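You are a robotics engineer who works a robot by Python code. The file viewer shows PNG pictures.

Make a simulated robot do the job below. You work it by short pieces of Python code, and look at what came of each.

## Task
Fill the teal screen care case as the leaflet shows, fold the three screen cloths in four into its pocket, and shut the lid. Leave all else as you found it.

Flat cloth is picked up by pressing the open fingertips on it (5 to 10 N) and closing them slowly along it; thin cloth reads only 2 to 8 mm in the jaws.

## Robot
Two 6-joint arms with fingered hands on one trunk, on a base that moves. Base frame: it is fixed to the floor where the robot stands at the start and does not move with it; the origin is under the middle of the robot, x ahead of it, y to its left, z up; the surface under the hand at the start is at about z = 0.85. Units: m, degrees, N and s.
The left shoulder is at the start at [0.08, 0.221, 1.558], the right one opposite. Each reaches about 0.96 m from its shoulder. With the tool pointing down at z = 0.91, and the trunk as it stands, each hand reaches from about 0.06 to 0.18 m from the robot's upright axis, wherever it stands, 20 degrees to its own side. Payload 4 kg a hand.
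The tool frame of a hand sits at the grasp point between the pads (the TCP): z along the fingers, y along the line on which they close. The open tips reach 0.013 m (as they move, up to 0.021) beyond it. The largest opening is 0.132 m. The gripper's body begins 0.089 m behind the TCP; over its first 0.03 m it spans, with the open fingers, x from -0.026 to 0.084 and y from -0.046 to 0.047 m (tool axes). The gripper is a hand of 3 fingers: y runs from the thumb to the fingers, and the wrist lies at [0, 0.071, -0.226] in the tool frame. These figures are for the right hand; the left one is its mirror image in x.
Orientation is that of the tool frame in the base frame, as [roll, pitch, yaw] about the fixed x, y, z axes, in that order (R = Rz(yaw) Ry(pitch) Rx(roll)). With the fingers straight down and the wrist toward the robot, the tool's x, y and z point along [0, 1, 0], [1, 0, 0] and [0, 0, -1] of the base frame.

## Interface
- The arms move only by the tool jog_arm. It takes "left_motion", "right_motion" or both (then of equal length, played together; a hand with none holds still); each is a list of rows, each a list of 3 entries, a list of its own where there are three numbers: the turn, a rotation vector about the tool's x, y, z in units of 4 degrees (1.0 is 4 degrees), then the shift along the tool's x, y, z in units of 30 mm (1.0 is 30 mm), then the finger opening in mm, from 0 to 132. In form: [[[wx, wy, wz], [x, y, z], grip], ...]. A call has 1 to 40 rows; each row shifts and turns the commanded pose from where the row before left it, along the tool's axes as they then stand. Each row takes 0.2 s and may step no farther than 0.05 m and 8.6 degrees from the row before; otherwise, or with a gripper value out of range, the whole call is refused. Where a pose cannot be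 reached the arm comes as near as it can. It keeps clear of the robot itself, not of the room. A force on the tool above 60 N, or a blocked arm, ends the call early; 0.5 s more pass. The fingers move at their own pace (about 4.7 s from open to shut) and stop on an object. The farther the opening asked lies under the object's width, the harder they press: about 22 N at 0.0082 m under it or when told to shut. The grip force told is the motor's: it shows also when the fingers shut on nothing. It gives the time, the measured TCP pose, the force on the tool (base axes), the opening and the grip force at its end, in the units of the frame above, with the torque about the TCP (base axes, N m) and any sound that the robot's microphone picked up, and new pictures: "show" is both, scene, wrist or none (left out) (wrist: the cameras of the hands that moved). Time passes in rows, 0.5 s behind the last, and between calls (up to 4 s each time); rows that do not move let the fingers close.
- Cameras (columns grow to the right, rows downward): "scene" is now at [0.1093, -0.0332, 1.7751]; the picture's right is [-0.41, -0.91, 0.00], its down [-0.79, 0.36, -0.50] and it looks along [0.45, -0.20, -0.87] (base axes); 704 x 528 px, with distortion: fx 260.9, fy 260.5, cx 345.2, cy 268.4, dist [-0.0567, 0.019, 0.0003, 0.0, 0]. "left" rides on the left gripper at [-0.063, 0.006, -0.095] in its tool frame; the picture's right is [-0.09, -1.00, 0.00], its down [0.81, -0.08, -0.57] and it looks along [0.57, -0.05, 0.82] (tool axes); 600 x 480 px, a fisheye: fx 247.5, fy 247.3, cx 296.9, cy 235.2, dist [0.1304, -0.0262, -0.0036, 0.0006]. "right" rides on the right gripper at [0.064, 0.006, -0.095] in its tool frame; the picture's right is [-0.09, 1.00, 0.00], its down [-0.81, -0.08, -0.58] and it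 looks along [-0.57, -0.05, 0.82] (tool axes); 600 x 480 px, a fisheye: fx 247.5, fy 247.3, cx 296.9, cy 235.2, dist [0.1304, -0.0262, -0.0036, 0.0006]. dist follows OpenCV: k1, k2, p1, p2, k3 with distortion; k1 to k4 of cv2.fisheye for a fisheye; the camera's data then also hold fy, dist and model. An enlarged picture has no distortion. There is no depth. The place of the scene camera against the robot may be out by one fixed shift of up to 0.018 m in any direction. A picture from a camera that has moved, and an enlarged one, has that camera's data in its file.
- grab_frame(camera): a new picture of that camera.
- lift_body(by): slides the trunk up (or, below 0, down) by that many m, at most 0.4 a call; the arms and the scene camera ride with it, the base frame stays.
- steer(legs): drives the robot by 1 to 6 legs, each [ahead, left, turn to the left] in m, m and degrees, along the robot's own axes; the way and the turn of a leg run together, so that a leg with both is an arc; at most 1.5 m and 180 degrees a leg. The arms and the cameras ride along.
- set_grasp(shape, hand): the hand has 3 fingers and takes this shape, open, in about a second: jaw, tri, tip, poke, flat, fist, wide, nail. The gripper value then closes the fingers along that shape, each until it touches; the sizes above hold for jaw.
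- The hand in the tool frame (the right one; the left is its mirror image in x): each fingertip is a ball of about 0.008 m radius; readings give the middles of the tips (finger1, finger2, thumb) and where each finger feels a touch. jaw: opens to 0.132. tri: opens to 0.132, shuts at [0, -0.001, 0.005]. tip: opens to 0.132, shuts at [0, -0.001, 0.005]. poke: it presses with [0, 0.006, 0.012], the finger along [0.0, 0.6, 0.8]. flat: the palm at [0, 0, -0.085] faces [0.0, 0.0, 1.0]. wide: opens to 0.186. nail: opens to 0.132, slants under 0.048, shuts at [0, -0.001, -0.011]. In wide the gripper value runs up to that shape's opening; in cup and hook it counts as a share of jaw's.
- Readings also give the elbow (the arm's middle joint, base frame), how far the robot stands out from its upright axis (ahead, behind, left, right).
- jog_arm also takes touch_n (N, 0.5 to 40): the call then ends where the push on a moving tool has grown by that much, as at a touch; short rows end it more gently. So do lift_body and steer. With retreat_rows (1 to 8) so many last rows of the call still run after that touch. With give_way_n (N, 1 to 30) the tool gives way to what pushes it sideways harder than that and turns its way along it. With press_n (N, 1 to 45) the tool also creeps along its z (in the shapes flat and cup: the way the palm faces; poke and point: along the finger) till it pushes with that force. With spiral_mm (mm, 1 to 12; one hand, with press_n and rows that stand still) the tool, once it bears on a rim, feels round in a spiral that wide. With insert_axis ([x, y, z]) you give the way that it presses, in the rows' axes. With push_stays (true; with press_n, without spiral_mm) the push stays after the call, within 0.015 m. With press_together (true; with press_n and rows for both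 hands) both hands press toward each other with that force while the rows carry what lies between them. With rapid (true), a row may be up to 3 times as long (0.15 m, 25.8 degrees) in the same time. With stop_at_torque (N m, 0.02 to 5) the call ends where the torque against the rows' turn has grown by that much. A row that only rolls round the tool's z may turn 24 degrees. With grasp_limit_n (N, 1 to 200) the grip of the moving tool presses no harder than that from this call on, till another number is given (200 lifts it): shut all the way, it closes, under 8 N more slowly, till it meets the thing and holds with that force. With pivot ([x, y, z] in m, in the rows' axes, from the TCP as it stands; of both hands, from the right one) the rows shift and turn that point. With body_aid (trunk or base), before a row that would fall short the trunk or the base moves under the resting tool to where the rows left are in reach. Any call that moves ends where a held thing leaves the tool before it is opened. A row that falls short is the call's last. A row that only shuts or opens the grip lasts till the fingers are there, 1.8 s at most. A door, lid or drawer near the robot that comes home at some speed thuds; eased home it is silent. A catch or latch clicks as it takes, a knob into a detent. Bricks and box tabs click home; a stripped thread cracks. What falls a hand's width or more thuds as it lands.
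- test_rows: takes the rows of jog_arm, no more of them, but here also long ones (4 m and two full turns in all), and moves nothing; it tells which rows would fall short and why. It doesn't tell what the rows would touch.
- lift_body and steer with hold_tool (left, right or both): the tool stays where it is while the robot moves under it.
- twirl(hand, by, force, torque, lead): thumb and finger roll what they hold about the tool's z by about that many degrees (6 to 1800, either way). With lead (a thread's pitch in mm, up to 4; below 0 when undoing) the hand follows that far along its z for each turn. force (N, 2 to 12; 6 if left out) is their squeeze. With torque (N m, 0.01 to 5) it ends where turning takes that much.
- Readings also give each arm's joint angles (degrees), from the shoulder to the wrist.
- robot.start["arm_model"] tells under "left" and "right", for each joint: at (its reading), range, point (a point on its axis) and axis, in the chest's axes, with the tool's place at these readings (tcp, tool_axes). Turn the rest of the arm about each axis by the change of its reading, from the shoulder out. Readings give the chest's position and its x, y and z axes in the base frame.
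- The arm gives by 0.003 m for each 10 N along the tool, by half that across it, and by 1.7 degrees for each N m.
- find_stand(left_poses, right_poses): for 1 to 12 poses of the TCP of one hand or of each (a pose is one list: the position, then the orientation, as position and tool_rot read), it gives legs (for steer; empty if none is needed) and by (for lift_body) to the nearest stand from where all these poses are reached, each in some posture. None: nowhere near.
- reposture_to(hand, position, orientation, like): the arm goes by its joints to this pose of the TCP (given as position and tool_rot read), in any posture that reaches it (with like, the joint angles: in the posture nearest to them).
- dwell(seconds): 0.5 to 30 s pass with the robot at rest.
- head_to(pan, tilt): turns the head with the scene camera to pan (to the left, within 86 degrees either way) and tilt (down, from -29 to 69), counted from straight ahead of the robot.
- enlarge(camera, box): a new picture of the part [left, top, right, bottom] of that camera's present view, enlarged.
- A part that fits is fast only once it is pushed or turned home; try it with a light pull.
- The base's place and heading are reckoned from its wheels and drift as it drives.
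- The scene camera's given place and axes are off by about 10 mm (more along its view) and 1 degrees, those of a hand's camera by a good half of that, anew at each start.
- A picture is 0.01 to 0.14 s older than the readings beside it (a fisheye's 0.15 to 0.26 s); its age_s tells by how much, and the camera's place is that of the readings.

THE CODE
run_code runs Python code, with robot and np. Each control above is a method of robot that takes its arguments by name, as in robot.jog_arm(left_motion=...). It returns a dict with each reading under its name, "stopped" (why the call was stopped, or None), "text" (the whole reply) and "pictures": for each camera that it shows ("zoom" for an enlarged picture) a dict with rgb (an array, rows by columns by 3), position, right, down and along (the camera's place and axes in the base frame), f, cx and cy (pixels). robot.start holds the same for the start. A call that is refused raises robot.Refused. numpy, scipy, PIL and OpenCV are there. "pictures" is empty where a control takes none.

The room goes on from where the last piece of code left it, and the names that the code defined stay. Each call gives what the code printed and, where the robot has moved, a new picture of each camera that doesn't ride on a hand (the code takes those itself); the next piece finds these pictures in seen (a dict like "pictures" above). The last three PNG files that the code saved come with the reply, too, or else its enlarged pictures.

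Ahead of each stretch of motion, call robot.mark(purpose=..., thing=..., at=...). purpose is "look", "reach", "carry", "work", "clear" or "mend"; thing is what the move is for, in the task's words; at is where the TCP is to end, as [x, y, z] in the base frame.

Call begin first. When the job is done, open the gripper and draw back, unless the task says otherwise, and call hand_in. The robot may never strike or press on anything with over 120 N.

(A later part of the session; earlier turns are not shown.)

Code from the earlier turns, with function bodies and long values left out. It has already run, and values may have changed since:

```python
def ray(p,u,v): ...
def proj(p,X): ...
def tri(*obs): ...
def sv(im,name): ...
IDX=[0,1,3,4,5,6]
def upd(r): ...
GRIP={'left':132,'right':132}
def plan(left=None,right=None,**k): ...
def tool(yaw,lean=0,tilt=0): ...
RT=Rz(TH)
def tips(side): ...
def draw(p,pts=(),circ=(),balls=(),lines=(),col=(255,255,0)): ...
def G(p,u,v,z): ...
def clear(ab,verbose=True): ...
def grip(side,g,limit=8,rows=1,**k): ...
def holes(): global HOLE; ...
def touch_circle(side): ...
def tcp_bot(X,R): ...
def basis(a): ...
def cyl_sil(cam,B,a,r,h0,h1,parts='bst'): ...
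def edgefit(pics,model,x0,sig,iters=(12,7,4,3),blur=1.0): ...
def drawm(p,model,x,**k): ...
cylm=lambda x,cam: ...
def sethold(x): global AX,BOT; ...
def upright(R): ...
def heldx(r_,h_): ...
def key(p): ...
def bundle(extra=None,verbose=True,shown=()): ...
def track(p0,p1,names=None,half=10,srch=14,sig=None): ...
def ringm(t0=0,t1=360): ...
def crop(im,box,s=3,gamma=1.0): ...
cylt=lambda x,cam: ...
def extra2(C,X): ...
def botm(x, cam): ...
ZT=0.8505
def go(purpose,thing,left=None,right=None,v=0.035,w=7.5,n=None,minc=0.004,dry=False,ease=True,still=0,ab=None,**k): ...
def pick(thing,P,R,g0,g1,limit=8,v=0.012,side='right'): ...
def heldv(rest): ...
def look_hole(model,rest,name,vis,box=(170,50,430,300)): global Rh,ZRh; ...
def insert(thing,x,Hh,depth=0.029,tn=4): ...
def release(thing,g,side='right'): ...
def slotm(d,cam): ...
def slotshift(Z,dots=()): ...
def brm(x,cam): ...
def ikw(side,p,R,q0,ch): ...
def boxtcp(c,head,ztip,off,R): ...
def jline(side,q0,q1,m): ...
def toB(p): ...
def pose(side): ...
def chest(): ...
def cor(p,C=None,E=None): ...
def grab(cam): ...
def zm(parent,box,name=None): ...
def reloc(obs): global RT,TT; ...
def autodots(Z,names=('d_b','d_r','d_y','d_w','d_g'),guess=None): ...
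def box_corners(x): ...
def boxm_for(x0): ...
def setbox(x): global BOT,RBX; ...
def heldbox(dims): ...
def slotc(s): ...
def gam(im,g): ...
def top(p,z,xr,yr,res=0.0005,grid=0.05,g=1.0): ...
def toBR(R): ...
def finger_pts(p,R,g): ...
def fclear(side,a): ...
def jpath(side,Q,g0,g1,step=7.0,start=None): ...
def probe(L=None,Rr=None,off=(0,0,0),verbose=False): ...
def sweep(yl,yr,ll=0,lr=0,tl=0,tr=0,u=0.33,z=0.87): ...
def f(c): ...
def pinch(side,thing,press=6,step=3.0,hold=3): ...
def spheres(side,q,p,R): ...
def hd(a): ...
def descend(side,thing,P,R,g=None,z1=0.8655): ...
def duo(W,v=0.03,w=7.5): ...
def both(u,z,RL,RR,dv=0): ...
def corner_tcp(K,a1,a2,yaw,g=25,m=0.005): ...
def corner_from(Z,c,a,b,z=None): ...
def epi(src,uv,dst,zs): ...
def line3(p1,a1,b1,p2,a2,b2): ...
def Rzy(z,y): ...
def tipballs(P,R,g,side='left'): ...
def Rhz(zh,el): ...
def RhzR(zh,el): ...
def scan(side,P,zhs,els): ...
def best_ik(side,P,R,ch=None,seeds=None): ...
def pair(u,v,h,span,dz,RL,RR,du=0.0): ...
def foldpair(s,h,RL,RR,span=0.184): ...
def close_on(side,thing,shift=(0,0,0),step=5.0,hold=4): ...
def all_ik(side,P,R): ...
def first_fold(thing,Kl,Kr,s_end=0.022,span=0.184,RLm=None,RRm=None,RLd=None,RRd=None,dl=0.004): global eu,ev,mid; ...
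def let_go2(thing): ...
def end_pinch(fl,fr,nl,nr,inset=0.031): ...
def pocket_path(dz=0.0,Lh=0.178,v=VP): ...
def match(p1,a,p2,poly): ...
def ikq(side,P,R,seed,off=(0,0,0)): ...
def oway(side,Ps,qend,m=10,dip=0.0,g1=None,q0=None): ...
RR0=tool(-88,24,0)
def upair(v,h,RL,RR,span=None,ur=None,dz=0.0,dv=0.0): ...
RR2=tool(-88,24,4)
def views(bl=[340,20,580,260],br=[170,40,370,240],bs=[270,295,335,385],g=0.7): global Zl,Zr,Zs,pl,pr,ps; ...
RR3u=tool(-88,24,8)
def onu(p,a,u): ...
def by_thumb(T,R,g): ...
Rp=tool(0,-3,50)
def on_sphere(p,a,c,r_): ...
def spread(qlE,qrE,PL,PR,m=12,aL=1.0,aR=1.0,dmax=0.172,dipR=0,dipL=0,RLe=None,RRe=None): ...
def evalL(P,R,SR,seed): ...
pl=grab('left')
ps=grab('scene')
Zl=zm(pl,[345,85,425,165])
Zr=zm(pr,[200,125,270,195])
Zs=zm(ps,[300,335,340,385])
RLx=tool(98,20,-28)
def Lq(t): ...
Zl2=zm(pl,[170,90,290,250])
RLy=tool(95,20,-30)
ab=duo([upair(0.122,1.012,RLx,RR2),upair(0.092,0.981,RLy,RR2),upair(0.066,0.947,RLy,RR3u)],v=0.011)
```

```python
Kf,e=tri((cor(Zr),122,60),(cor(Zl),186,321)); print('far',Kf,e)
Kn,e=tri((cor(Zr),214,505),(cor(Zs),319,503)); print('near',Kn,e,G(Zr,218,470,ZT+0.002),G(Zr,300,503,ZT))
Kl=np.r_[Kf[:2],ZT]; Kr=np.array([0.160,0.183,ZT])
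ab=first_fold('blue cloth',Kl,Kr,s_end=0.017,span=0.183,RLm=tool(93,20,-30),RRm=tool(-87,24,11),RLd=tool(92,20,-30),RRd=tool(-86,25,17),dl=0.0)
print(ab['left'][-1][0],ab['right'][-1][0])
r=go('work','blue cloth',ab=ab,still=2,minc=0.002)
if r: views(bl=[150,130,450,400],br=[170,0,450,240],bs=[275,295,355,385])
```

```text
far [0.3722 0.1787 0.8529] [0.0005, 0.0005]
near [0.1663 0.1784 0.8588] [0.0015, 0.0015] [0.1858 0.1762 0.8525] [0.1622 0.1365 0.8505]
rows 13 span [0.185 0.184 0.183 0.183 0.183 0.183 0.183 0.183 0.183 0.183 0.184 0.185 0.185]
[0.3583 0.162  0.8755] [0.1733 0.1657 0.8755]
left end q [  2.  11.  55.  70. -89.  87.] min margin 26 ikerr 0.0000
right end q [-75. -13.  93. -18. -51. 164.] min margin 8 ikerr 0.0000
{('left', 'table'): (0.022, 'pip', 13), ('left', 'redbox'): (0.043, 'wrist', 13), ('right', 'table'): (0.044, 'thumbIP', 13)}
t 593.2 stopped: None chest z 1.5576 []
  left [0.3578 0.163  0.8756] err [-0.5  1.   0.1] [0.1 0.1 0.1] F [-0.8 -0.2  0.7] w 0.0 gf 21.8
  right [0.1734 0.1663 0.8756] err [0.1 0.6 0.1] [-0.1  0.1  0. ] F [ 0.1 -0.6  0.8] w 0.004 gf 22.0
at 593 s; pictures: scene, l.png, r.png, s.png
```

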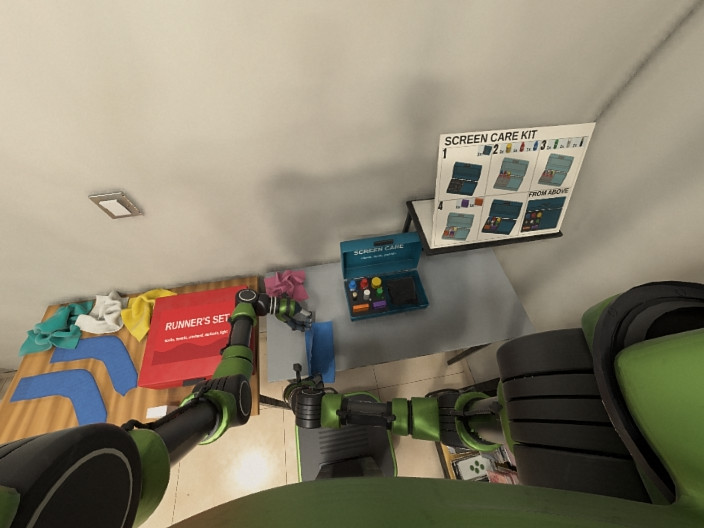

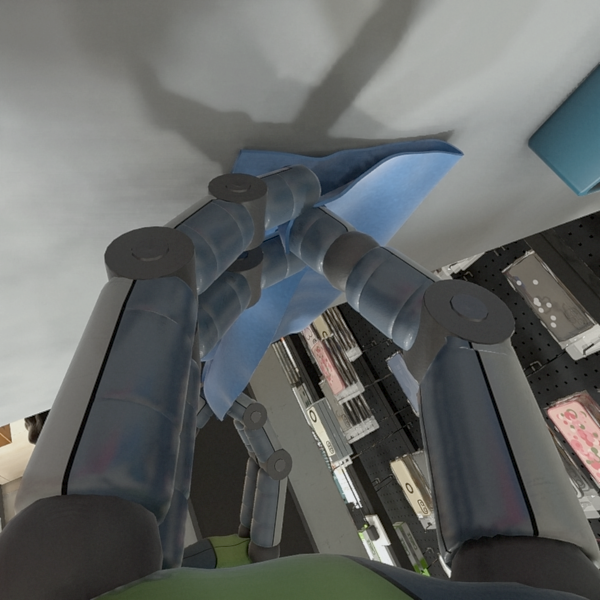

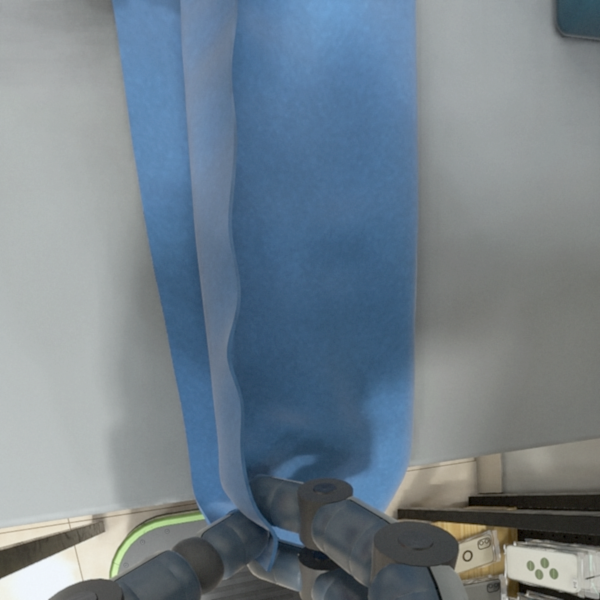

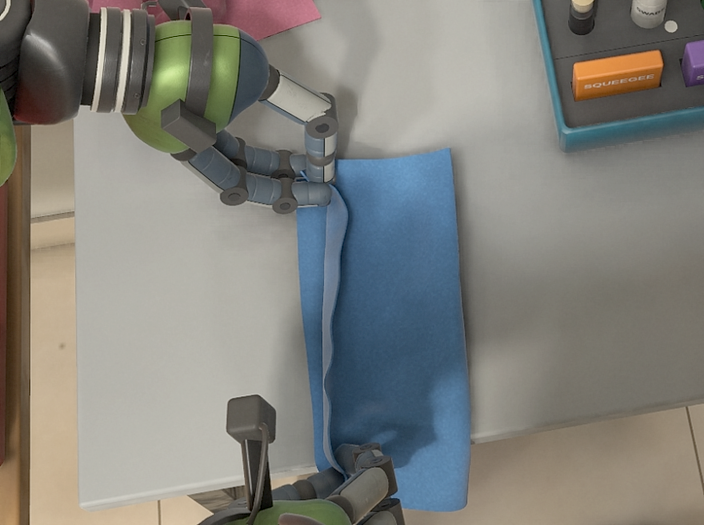

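```python
robot.mark(purpose='clear',thing='blue cloth',at=toB(pose('right')[0]))
r=upd(robot.jog_arm(left_motion=[[[0,0,0],[0,0,0],16.0]],right_motion=[[[0,0,0],[0,0,0],16.0]])); GRIP['left']=GRIP['right']=16
pL,Rl=pose('left'); pR,Rr_=pose('right')
r=go('clear','blue cloth',left=[(pL+[0.010,0.012,0.008],Rl,18),(pL+[0.035,0.022,0.075],Rl,24)],right=[(pR+[-0.012,0.007,0.010],Rr_,18),(pR+[-0.027,0.004,0.055],Rr_,24)],v=0.012,still=2,minc=0.002)
views(bl=[150,130,450,400],br=[170,0,450,240],bs=[275,295,355,385])
```

```text
left end q [  5.  12.  68.  70. -96.  99.] min margin 19 ikerr 0.0000
right end q [-81. -15. 104. -19. -62. 166.] min margin 5 ikerr 0.0000
{('left', 'table'): (0.025, 'pip', 1), ('left', 'redbox'): (0.045, 'wrist', 1), ('right', 'table'): (0.047, 'thumbIP', 1)}
t 596.8 stopped: None chest z 1.5576 []
  left [0.3929 0.1847 0.9509] err [ 0.2 -0.2  0.2] [ 0. -0.  0.] F [ 0.  -0.1 -0.7] w 0.0234 gf 0.1
  right [0.1466 0.1701 0.9297] err [ 0.2 -0.  -0.9] [ 0.  0. -0.] F [ 0.3 -0.4  0.2] w 0.0218 gf 0.0
at 597 s; pictures: scene, l.png, r.png, s.png
```

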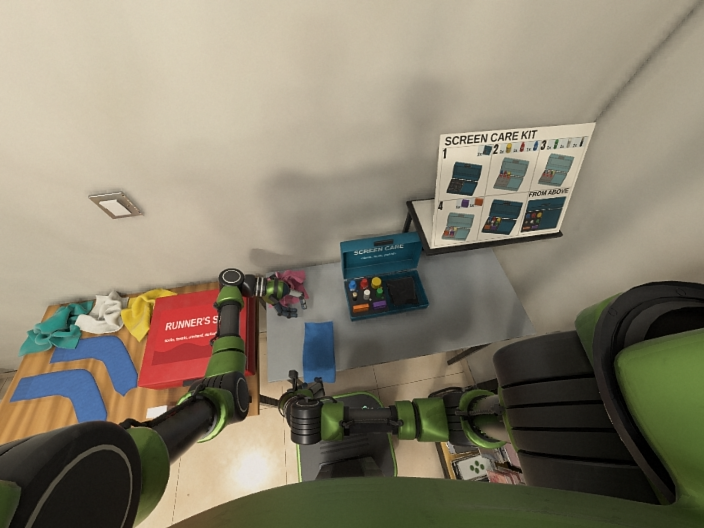

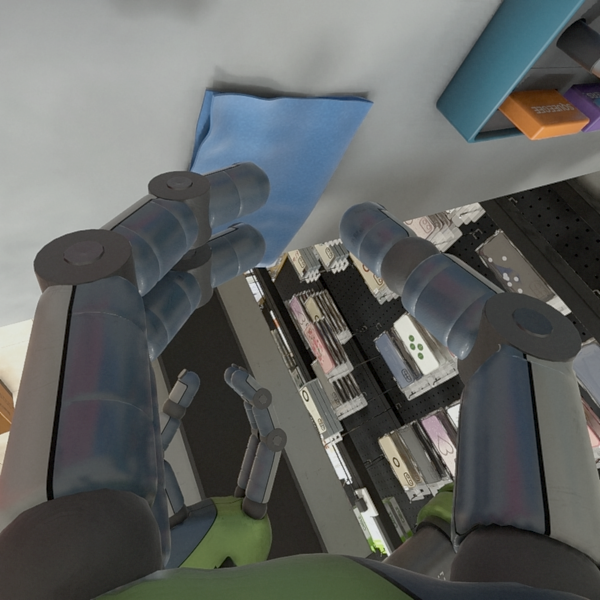

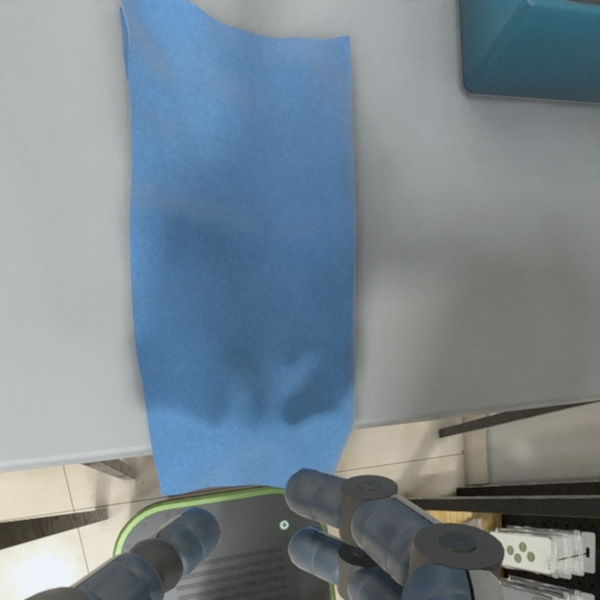

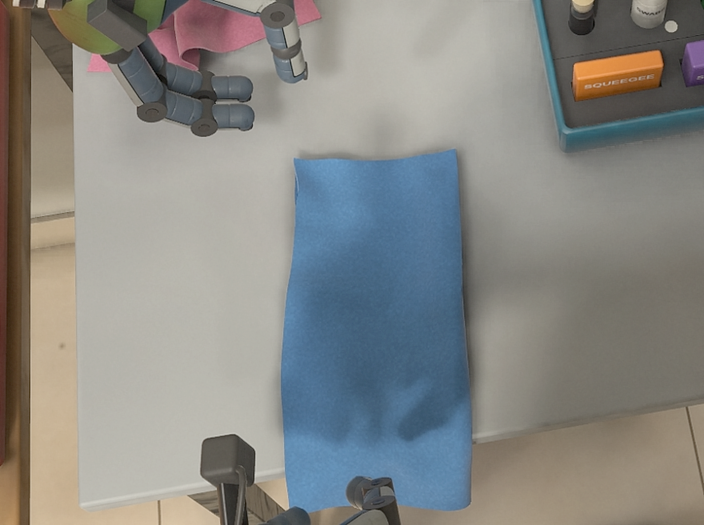

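```python
Rg=tool(0,0,72); vv=0.138; Pp=by_thumb([0.14,vv,0.812],Rg,46); print(Pp)
q1,e=ikq('right',Pp,Rg,[-98,-8,72,-30,-76,116]); print(q1[IDX].round(),e)
W=oway('right',[pose('right')[0],[0.133,0.152,0.89],Pp],q1,m=4,g1=46); W[-1]=(Pp,Rg,46)
ab=plan(right=W,v=0.02); ab2=dict(ab); ab2['left']=[(*pose('left'),GRIP['left'])]*len(ab['right']); print(clear(ab2))
r=go('reach','blue cloth',ab=ab,still=3)
views(bl=[230,220,330,320],br=[170,90,430,330],bs=[295,355,345,395])
```

```text
[0.1458 0.138  0.8427]
[-101.   -9.   69.  -34.  -71.  115.] 2.724663871232624e-08
right end q [-101.   -9.   69.  -34.  -71.  115.] min margin 6 ikerr 0.0000
left end q [  5.  12.  68.  70. -96.  99.] min margin 19 ikerr 0.0000
{}
0.07
right end q [-101.   -9.   69.  -34.  -71.  115.] min margin 6 ikerr 0.0000
{}
t 600.3 stopped: None chest z 1.5576 []
  right [0.1458 0.138  0.8432] err [ 0.  -0.   0.5] [ 0.1 -0.  -0.1] F [-0.2 -0.1  1.3] w 0.0422 gf 0.1
at 600 s; pictures: scene, l.png, r.png, s.png
```

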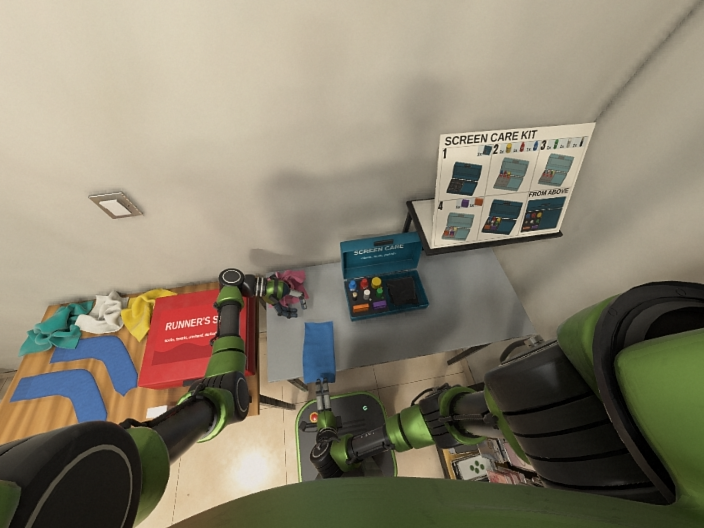

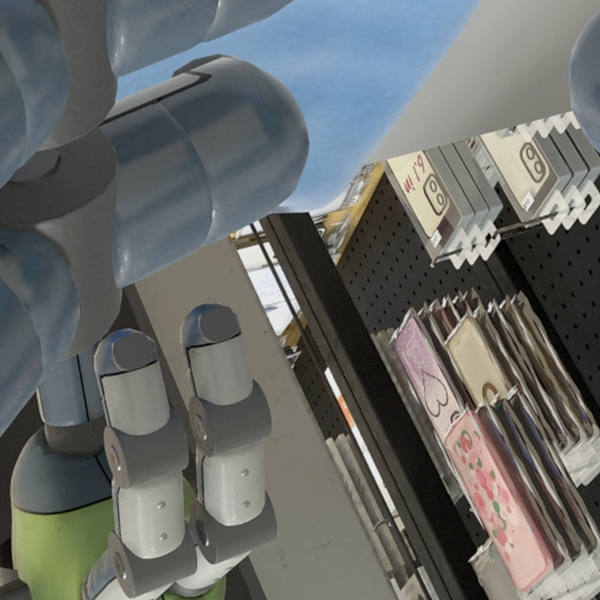

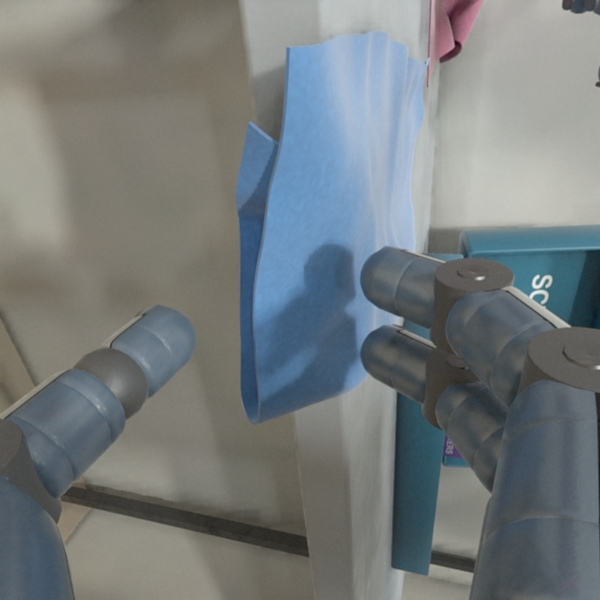

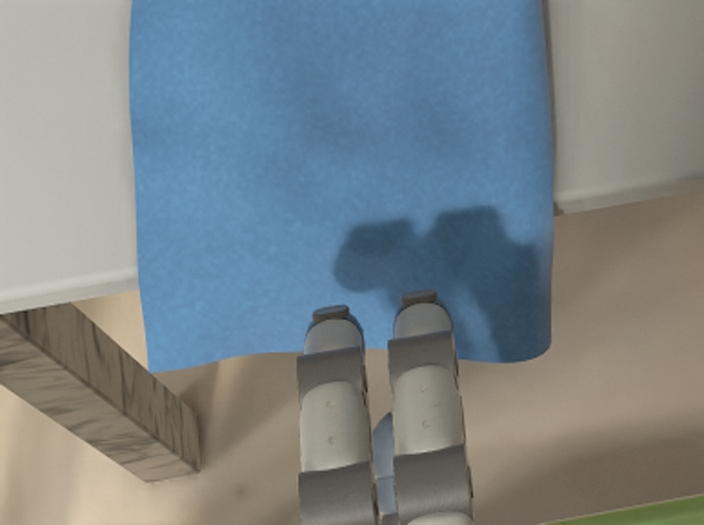

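```python
sc=[(149,372),(200,367),(245,355),(298,352),(375,349),(460,360),(520,362),(550,348)]
T_=[match(Zr,a,Zs,sc)[0] for a in [(288,48),(278,160),(260,250),(254,320),(257,400)]]; print(np.round(T_,3))
Bm=[[onu(Zr,a,u) for u in (0.163,0.170)] for a in [(251,122),(237,205),(240,280),(241,340),(243,405)]]; print(np.round(Bm,3))
print(tips('right'))
```

```text
[[0.164 0.198 0.846]
 [0.164 0.176 0.842]
 [0.163 0.153 0.834]
 [0.16  0.133 0.831]
 [0.154 0.107 0.83 ]]
[[[0.163 0.185 0.836]
  [0.17  0.184 0.834]]

 [[0.163 0.166 0.83 ]
  [0.17  0.163 0.826]]

 [[0.163 0.144 0.827]
  [0.17  0.14  0.823]]

 [[0.163 0.123 0.824]
  [0.17  0.118 0.82 ]]

 [[0.163 0.096 0.82 ]
  [0.17  0.089 0.816]]]
[[0.1608 0.15   0.8698]
 [0.161  0.1259 0.87  ]
 [0.1418 0.138  0.8111]]
at 600 s; pictures: none, as the robot has not moved
```

```python
vv=0.139
W=[(by_thumb([0.166,vv,0.810],Rg,52),Rg,52),(by_thumb([0.179,vv,0.813],Rg,52),Rg,52),(by_thumb([0.176,vv,0.830],Rg,44),Rg,44)]
r=go('reach','blue cloth',right=W,v=0.006,still=2,minc=-0.02,touch_n=4)
print(tips('right'))
pr=grab('right'); Zr=zm(pr,[170,110,430,330]); sv(gam(Zr['rgb'],0.7),'r.png')
```

```text
right end q [-93. -11.  75. -34. -69. 107.] min margin 7 ikerr 0.0000
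{('right', 'table'): (0.044, 'thumbIP', 8)}
t 603.3 stopped: None chest z 1.5576 []
  right [0.1816 0.1389 0.8595] err [ 0.1 -0.1 -0.3] [ 0.1  0.1 -0.2] F [ 0.4 -0.4  0.4] w 0.0436 gf 0.0
[[0.195  0.1507 0.8866]
 [0.1955 0.1265 0.8856]
 [0.1758 0.1393 0.8283]]
at 603 s; pictures: scene, r.png
```

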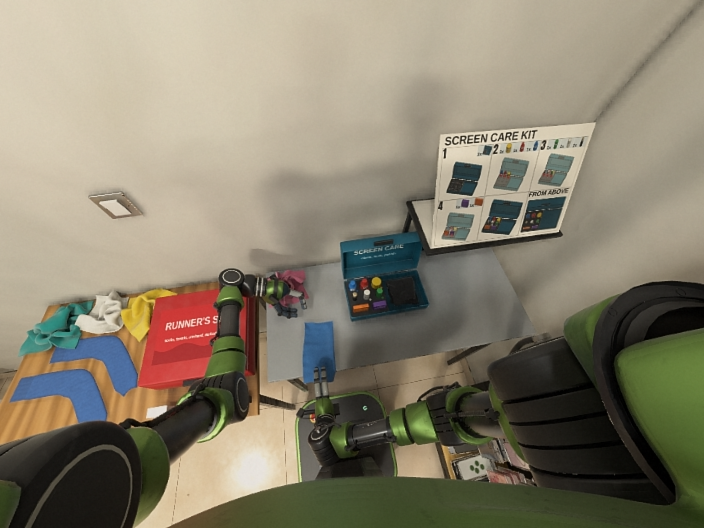

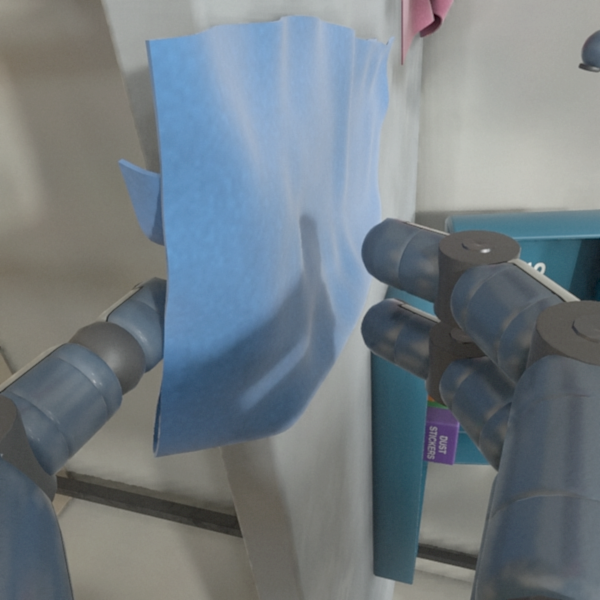

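```python
p,R=pose('right'); sh=R.T@np.array([-0.006,0.0,0.0])
r=close_on('right','blue cloth',shift=tuple(sh)); print(tips('right'),(RT@r['right_force']).round(1))
pr=grab('right'); Zr=zm(pr,[190,120,410,320]); sv(gam(Zr['rgb'],0.7),'r.png')
```

```text
closed None 0.0073 21.6
[[0.1796 0.1511 0.865 ]
 [0.1807 0.1268 0.865 ]
 [0.1745 0.1391 0.8535]] [ 0.6 -0.6  1.2]
at 608 s; pictures: scene, r.png
```

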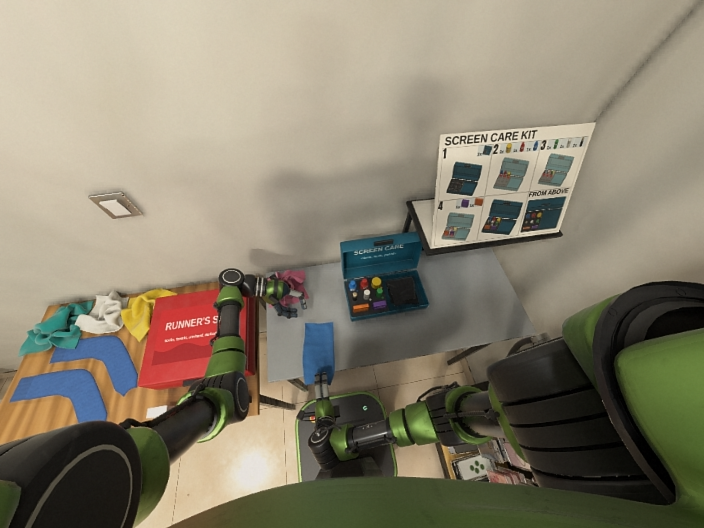

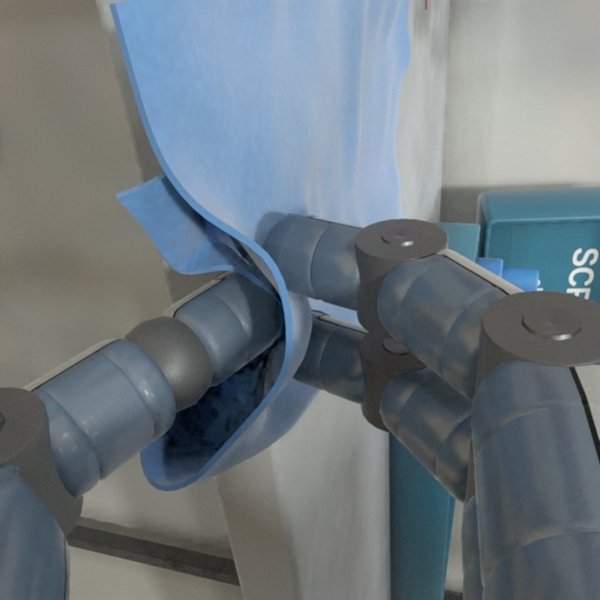

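```python
W=[([0.186,0.136,0.92],tool(0,0,64),None),([0.235,0.112,1.015],tool(0,0,55),None),([0.305,0.055,1.10],tool(0,-2,52),None),([0.325,-0.05,1.118],Rp,None),([0.326,-0.165,1.108],Rp,None),([0.326,-0.204,1.09],Rp,None)]
ab=plan(right=W,v=0.022); ab2=dict(ab); ab2['left']=[(*pose('left'),GRIP['left'])]*len(ab['right']); print(clear(ab2),len(ab['right']))
r=go('carry','blue cloth',ab=ab,still=4)
pl=grab('left'); c=proj(cor(pl),np.array([0.35,-0.2,0.98]))[0]; print(c)
views(bl=[int(min(c[0]-80,440)),int(max(0,c[1]-80)),int(min(c[0]+80,600)),int(c[1]+80)],br=[170,140,350,300],bs=[380,270,440,325])
```

```text
right end q [  21.  -24.  136.    1. -101.  -21.] min margin 6 ikerr 0.0000
left end q [  5.  12.  68.  70. -96.  99.] min margin 19 ikerr 0.0000
{}
0.053 27
right end q [  21.  -24.  136.    1. -101.  -21.] min margin 6 ikerr 0.0000
{}
t 613.9 stopped: None chest z 1.5576 []
  right [ 0.327  -0.2021  1.0923] err [1.  1.9 2.3] [-0.2 -0.4  0.5] F [-0.  -0.4  0.8] w 0.0073 gf 22.0
[502.684  218.1774]
at 614 s; pictures: scene, l.png, r.png, s.png
```

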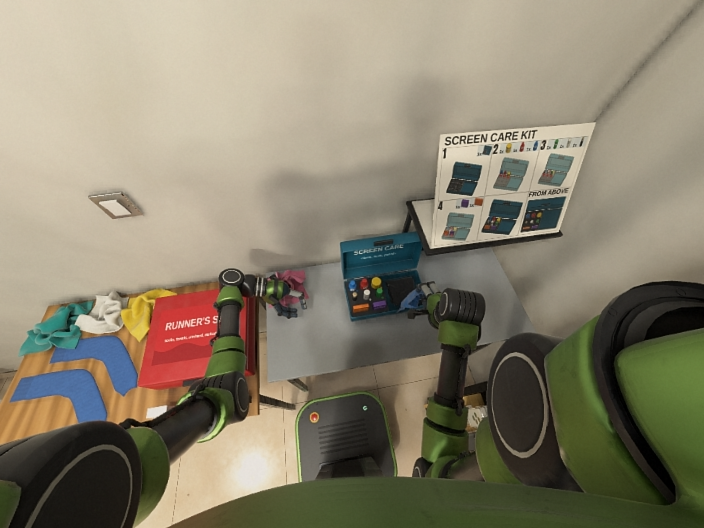

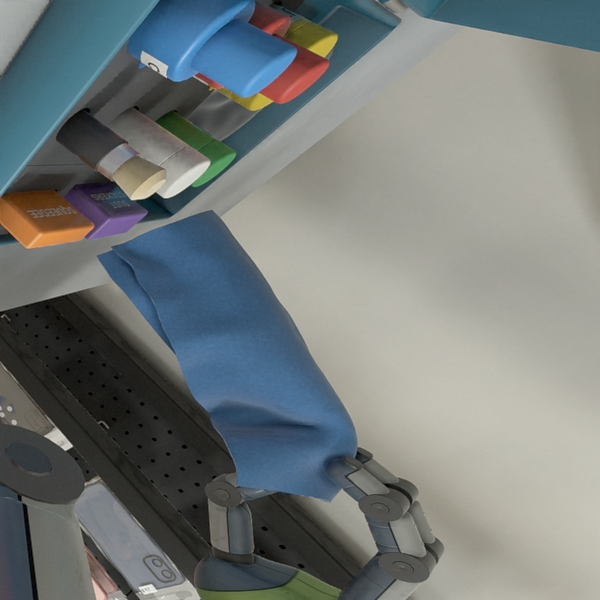

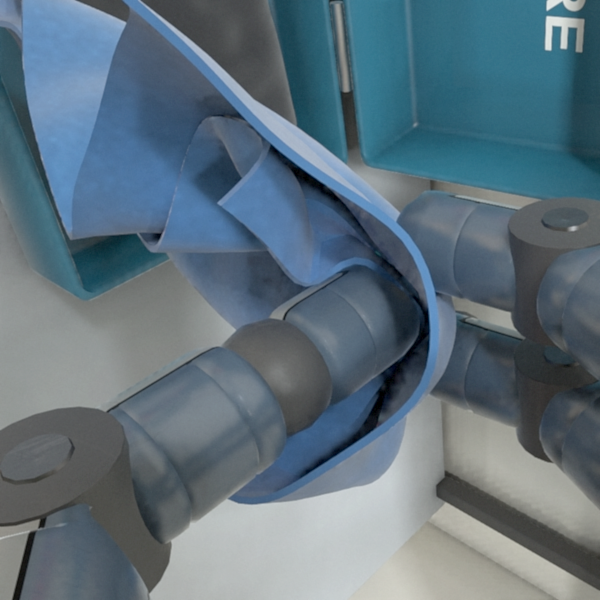

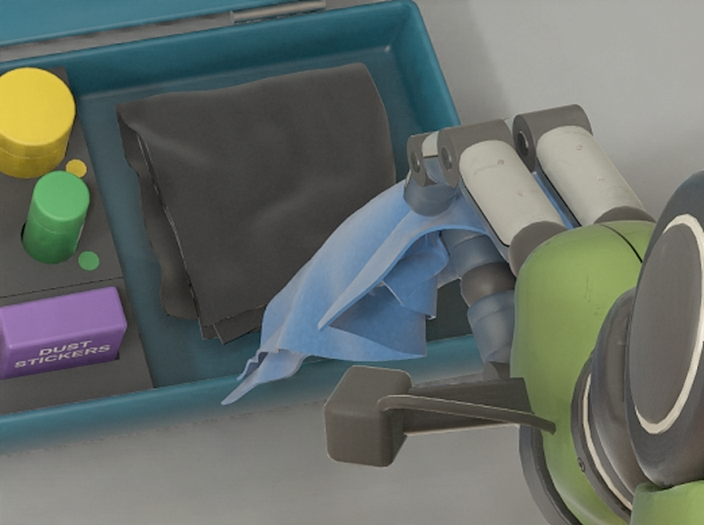

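```python
print(tri((cor(Zl),98,256),(cor(Zs),222,403)),tri((cor(Zl),111,247),(cor(Zs),238,378)))
L=[G(Zl,212,211,z) for z in (0.89,0.895,0.90,0.905,0.91,0.915)]; print(np.round(L,3))
o,d=ray(cor(Zl),212,211); L=[o+d*(v_-o[1])/d[1] for v_ in (-0.18,-0.2,-0.22,-0.24,-0.26)]; print(np.round(L,3))
sv(gam(draw(Zs,pts=L),0.7),'s.png')
Zr2=zm(pr,[110,110,330,300]); sv(gam(draw(Zr2,pts=L),0.7),'r.png')
Zl2=zm(pl,[430,165,520,255]); sv(gam(Zl2['rgb'],0.6),'l.png')
```

```text
(array([ 0.3431, -0.1602,  0.9051]), [0.0016, 0.0016]) (array([ 0.3513, -0.1685,  0.9047]), [0.0008, 0.0008])
[[ 0.362 -0.383  0.89 ]
 [ 0.367 -0.356  0.895]
 [ 0.373 -0.329  0.9  ]
 [ 0.378 -0.301  0.905]
 [ 0.384 -0.274  0.91 ]
 [ 0.389 -0.247  0.915]]
[[ 0.402 -0.18   0.927]
 [ 0.398 -0.2    0.924]
 [ 0.394 -0.22   0.92 ]
 [ 0.39  -0.24   0.916]
 [ 0.386 -0.26   0.913]]
at 614 s; pictures: s.png, r.png, l.png
```

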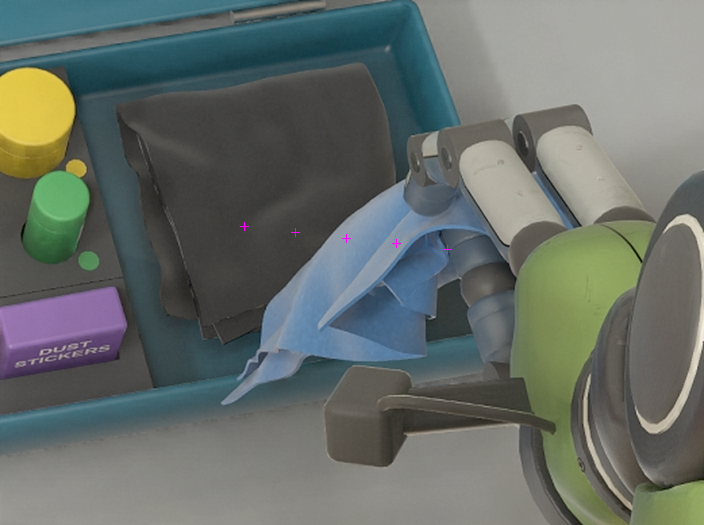

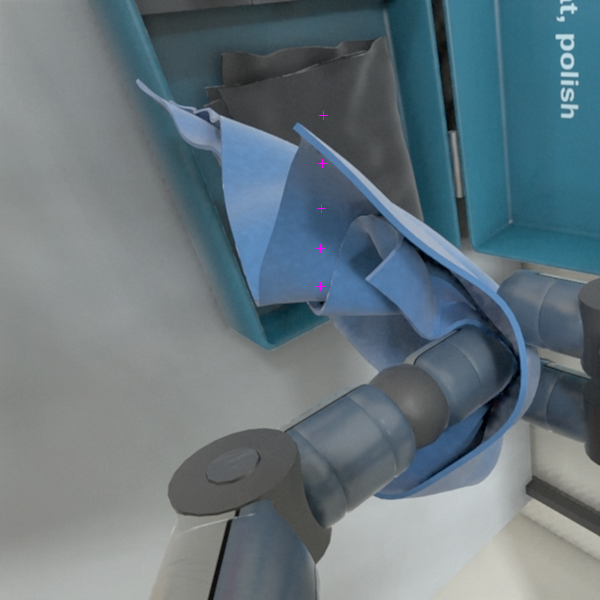

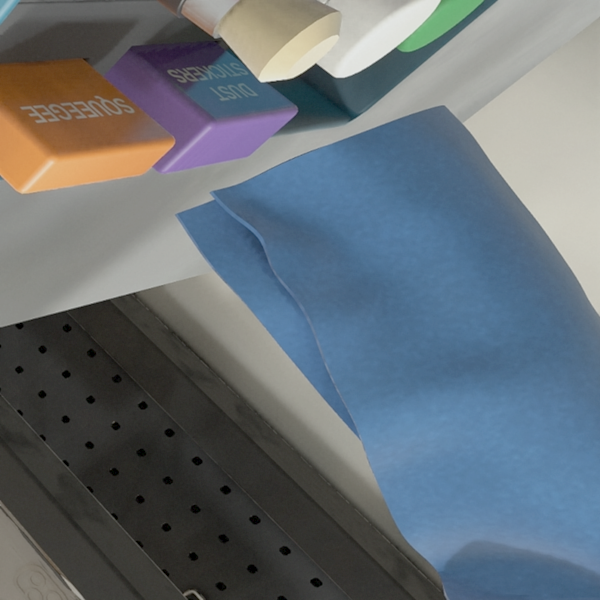

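```python
vp=-0.196; Ry=tool(-20,-3,50)
W=[([0.316,vp,1.088],Ry,None),([0.325,vp,1.070],Ry,None),([0.368,vp,1.064],tool(-17,-3,50),None),([0.403,vp,1.04],tool(-14,-3,50),None),([0.436,vp,1.004],tool(-12,-3,52),None)]
r=go('work','blue cloth',right=W,v=0.011,w=5,still=2)
if r: views(bl=[420,110,560,250],br=[80,80,380,330],bs=[370,265,440,325])
```

```text
right end q [  8. -11. 110.  -4. -87.   4.] min margin 10 ikerr 0.0000
{('right', 'shelf'): (0.022, 'pip', 13)}
right hand would fall short: row 2 (row 2: the arm would meet the robot's body; short by 0.004 m and 4.0 degrees; another posture of the arm reaches the last pose; with body_aid the robot looks for a place from which the rows are in reach)
right fingertips at the last pose, as now bent (base frame): [[0.389, -0.278, 1.007], [0.379, -0.299, 1.008], [0.374, -0.285, 0.998]]
NOT RUN 0.022 22
at 614 s; pictures: scene
```

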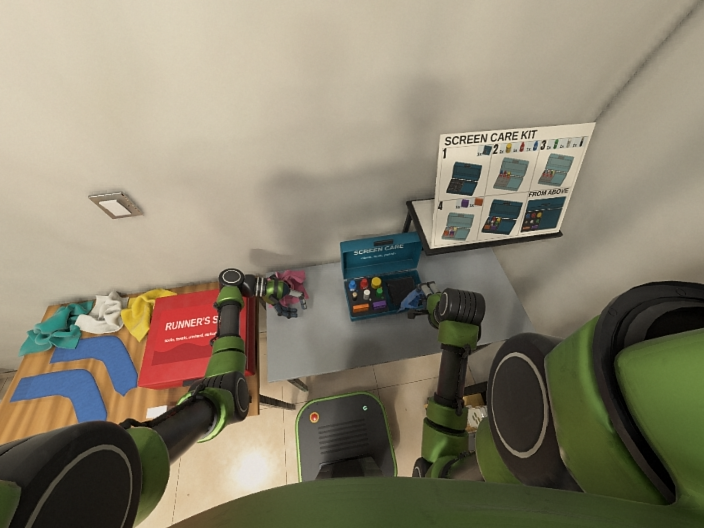

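```python
W=[([0.327,-0.198,1.092],tool(-14,-3,50),None),([0.316,vp,1.088],tool(-22,-3,50),None),([0.324,vp,1.070],Ry,None),([0.368,vp,1.064],tool(-17,-3,50),None),([0.403,vp,1.04],tool(-14,-3,50),None),([0.436,vp,1.004],tool(-12,-3,52),None)]
r=go('work','blue cloth',right=W,v=0.011,w=5,still=2)
if r: views(bl=[420,110,560,250],br=[80,80,380,330],bs=[370,265,440,325])
```

```text
right end q [  8. -11. 110.  -4. -87.   4.] min margin 10 ikerr 0.0000
{('right', 'shelf'): (0.022, 'pip', 14)}
t 618.8 stopped: None chest z 1.5576 []
  right [ 0.4354 -0.1973  1.0033] err [-0.6 -1.3 -0.7] [-0.1  0.4 -0.4] F [-0.2 -0.3  0.7] w 0.0073 gf 22.0
at 619 s; pictures: scene, l.png, r.png, s.png
```

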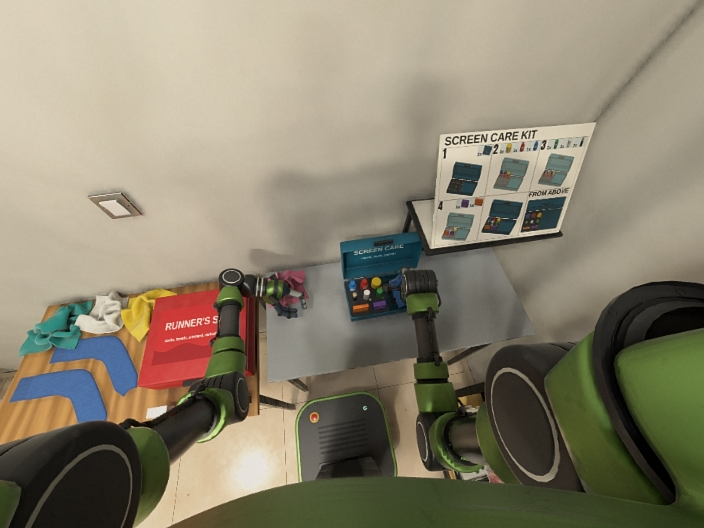

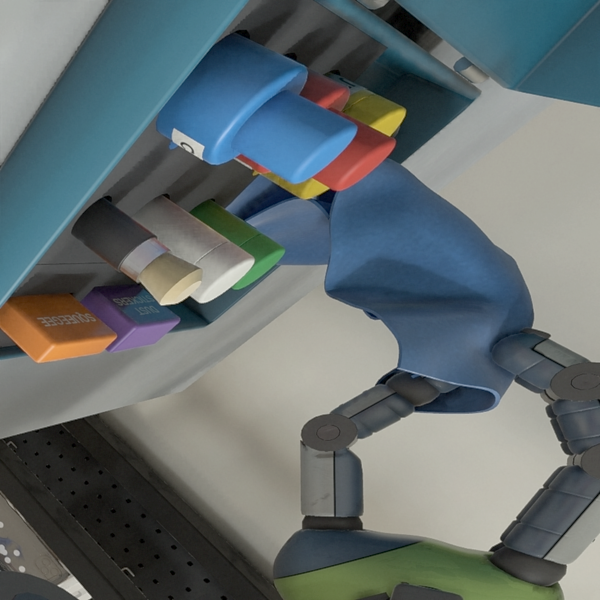

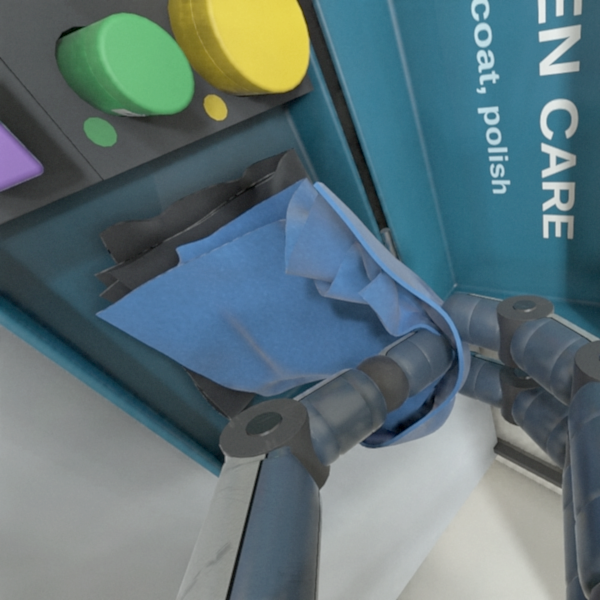

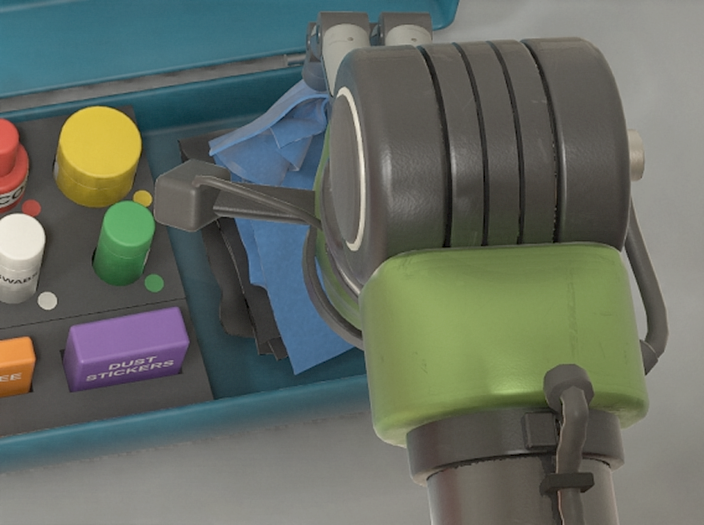

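```python
Zr2=zm(pr,[120,140,280,290]); sv(gam(Zr2['rgb'],0.7),'r.png')
for a in [(96,315),(190,372),(235,392),(280,392),(330,378),(176,250),(182,265),(250,212),(305,180)]: print(a,G(Zr,*a,0.868).round(3))
Zs2=zm(ps,[385,280,415,315]); sv(gam(Zs2['rgb'],0.7),'s.png')
Zl2=zm(pl,[450,130,520,200]); sv(gam(Zl2['rgb'],0.6),'l.png')
```

```text
(96, 315) [ 0.375 -0.182  0.868]
(190, 372) [ 0.384 -0.226  0.868]
(235, 392) [ 0.392 -0.252  0.868]
(280, 392) [ 0.411 -0.272  0.868]
(330, 378) [ 0.443 -0.291  0.868]
(176, 250) [ 0.415 -0.175  0.868]
(182, 265) [ 0.413 -0.181  0.868]
(250, 212) [ 0.454 -0.176  0.868]
(305, 180) [ 0.49  -0.175  0.868]
at 619 s; pictures: r.png, s.png, l.png
```

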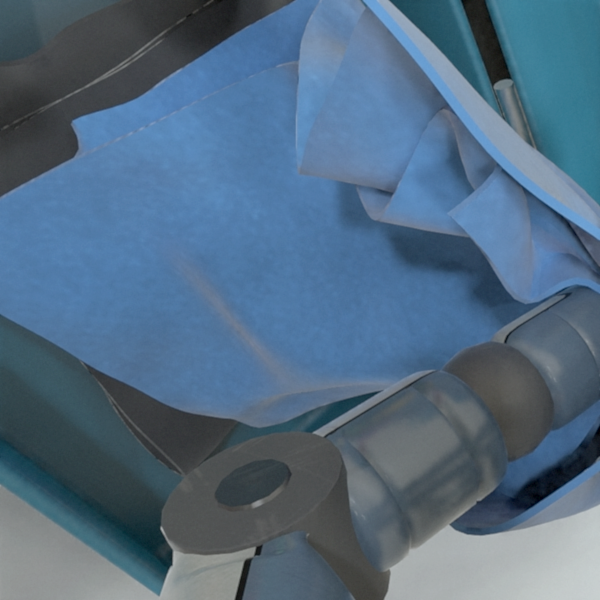

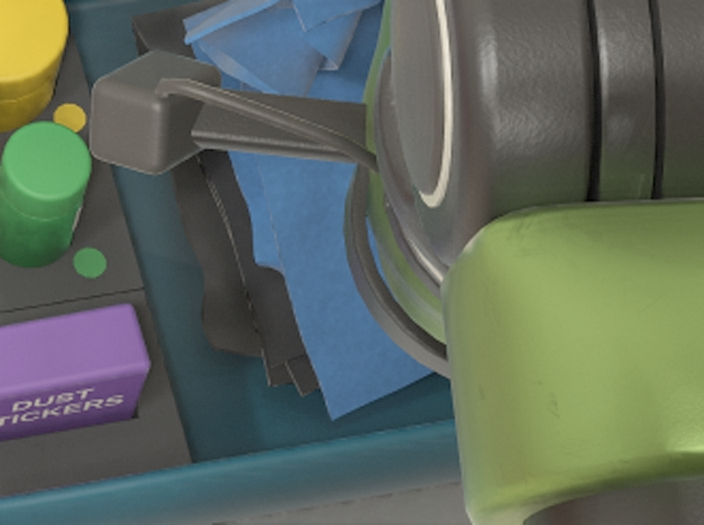

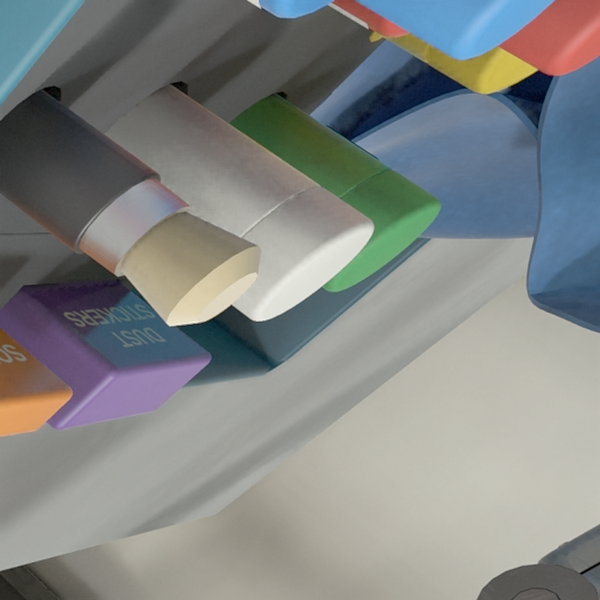

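```python
for yaw,tl in [(-20,48),(-30,48),(-40,48),(-25,42)]:
    for v_ in (-0.196,-0.17,-0.145):
        res=[]
        for u_ in (0.305,0.29,0.275):
            t=probe(Rr=[([0.38,-0.19,1.09],tool(-15,-3,50)),([0.33,(v_-0.19)/2,1.09],tool(yaw,-3,50)),([u_,v_,1.088],tool(yaw,-3,tl)),([u_,v_,1.058],tool(yaw,-3,tl))]); res.append(t=='ok')
        print(yaw,tl,v_,res)
```

```text
-20 48 -0.196 [True, True, True]
-20 48 -0.17 [True, True, True]
-20 48 -0.145 [True, True, True]
-30 48 -0.196 [True, True, True]
-30 48 -0.17 [True, True, True]
-30 48 -0.145 [True, True, True]
-40 48 -0.196 [True, True, True]
-40 48 -0.17 [True, True, True]
-40 48 -0.145 [True, True, True]
-25 42 -0.196 [True, True, True]
-25 42 -0.17 [True, True, True]
-25 42 -0.145 [True, True, True]
at 619 s; pictures: scene
```

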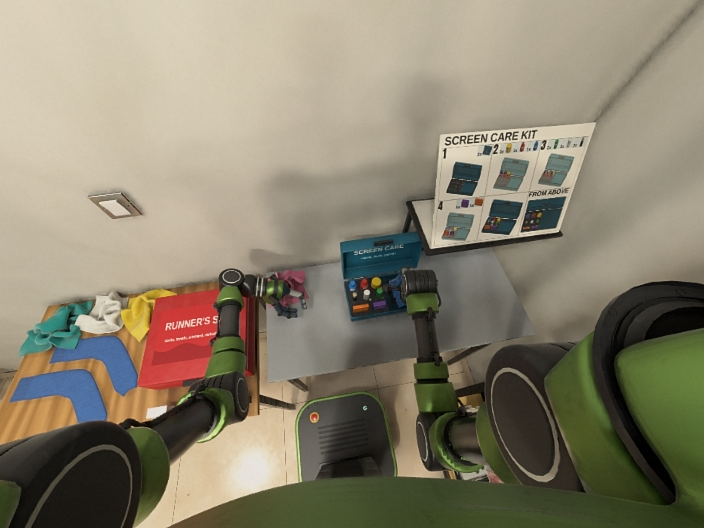

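```python
Ry=tool(-22,-3,47)
W=[([0.418,-0.192,1.055],tool(-14,-3,51),None),([0.375,-0.19,1.093],tool(-20,-3,50),None),([0.32,-0.19,1.095],tool(-24,-3,48),None),([0.292,-0.19,1.085],Ry,None)]
r=go('mend','blue cloth',right=W,v=0.014,w=5,still=4)
if r: views(bl=[420,140,580,300],br=[110,110,330,300],bs=[375,275,440,335])
```

```text
right end q [   6.  -29.  139.   -5. -104.   15.] min margin 8 ikerr 0.0000
{('right', 'shelf'): (0.011, 'pip', 6)}
t 622.9 stopped: None chest z 1.5576 []
  right [ 0.292  -0.1895  1.0848] err [ 0.   0.5 -0.2] [-0.2  0.1  0.1] F [ 0.4 -0.7  0.2] w 0.0073 gf 21.4
at 623 s; pictures: scene, l.png, r.png, s.png
```

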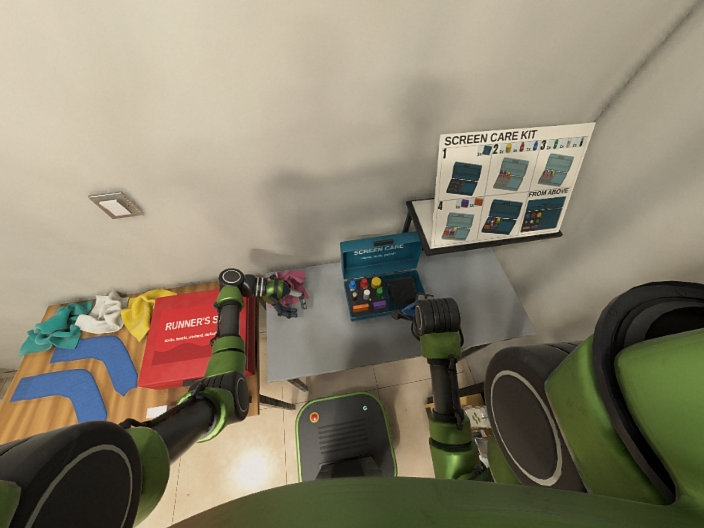

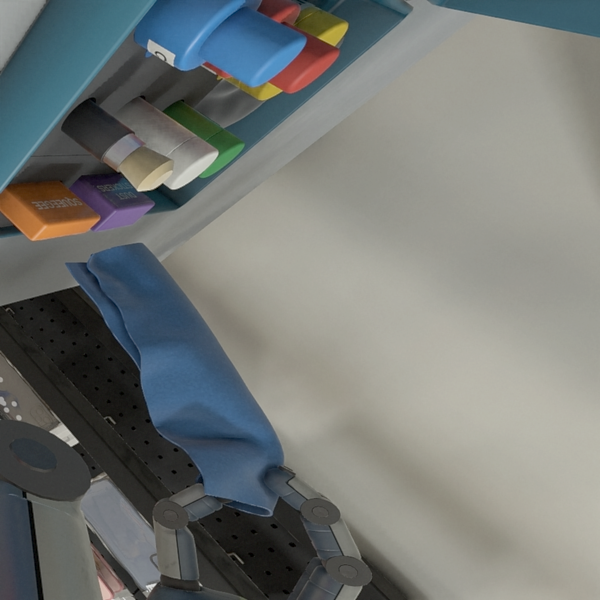

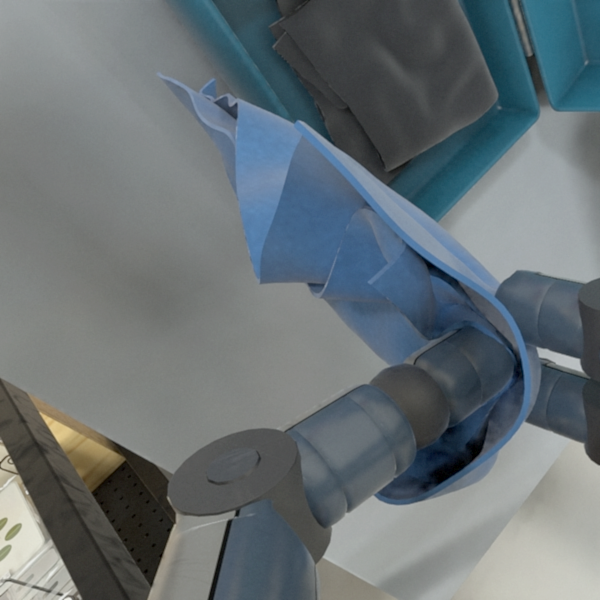

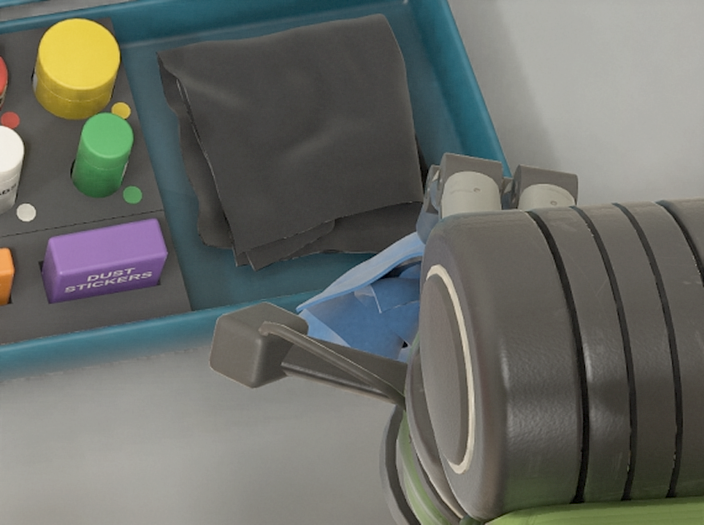

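```python
A1=tri((cor(Zl),65,263),(cor(Zr),159,74)); A2=tri((cor(Zl),92,254),(cor(Zr),213,81)); print(A1,A2)
o,d=ray(cor(Zl),140,243); print(np.round([o+d*(v_-o[1])/d[1] for v_ in (-0.24,-0.26,-0.28)],3))
```

```text
(array([ 0.3206, -0.154 ,  0.8963]), [0.0002, 0.0002]) (array([ 0.3344, -0.1643,  0.9021]), [0.0002, 0.0002])
[[ 0.337 -0.24   0.902]
 [ 0.331 -0.26   0.898]
 [ 0.325 -0.28   0.894]]
at 623 s; pictures: none, as the robot has not moved
```

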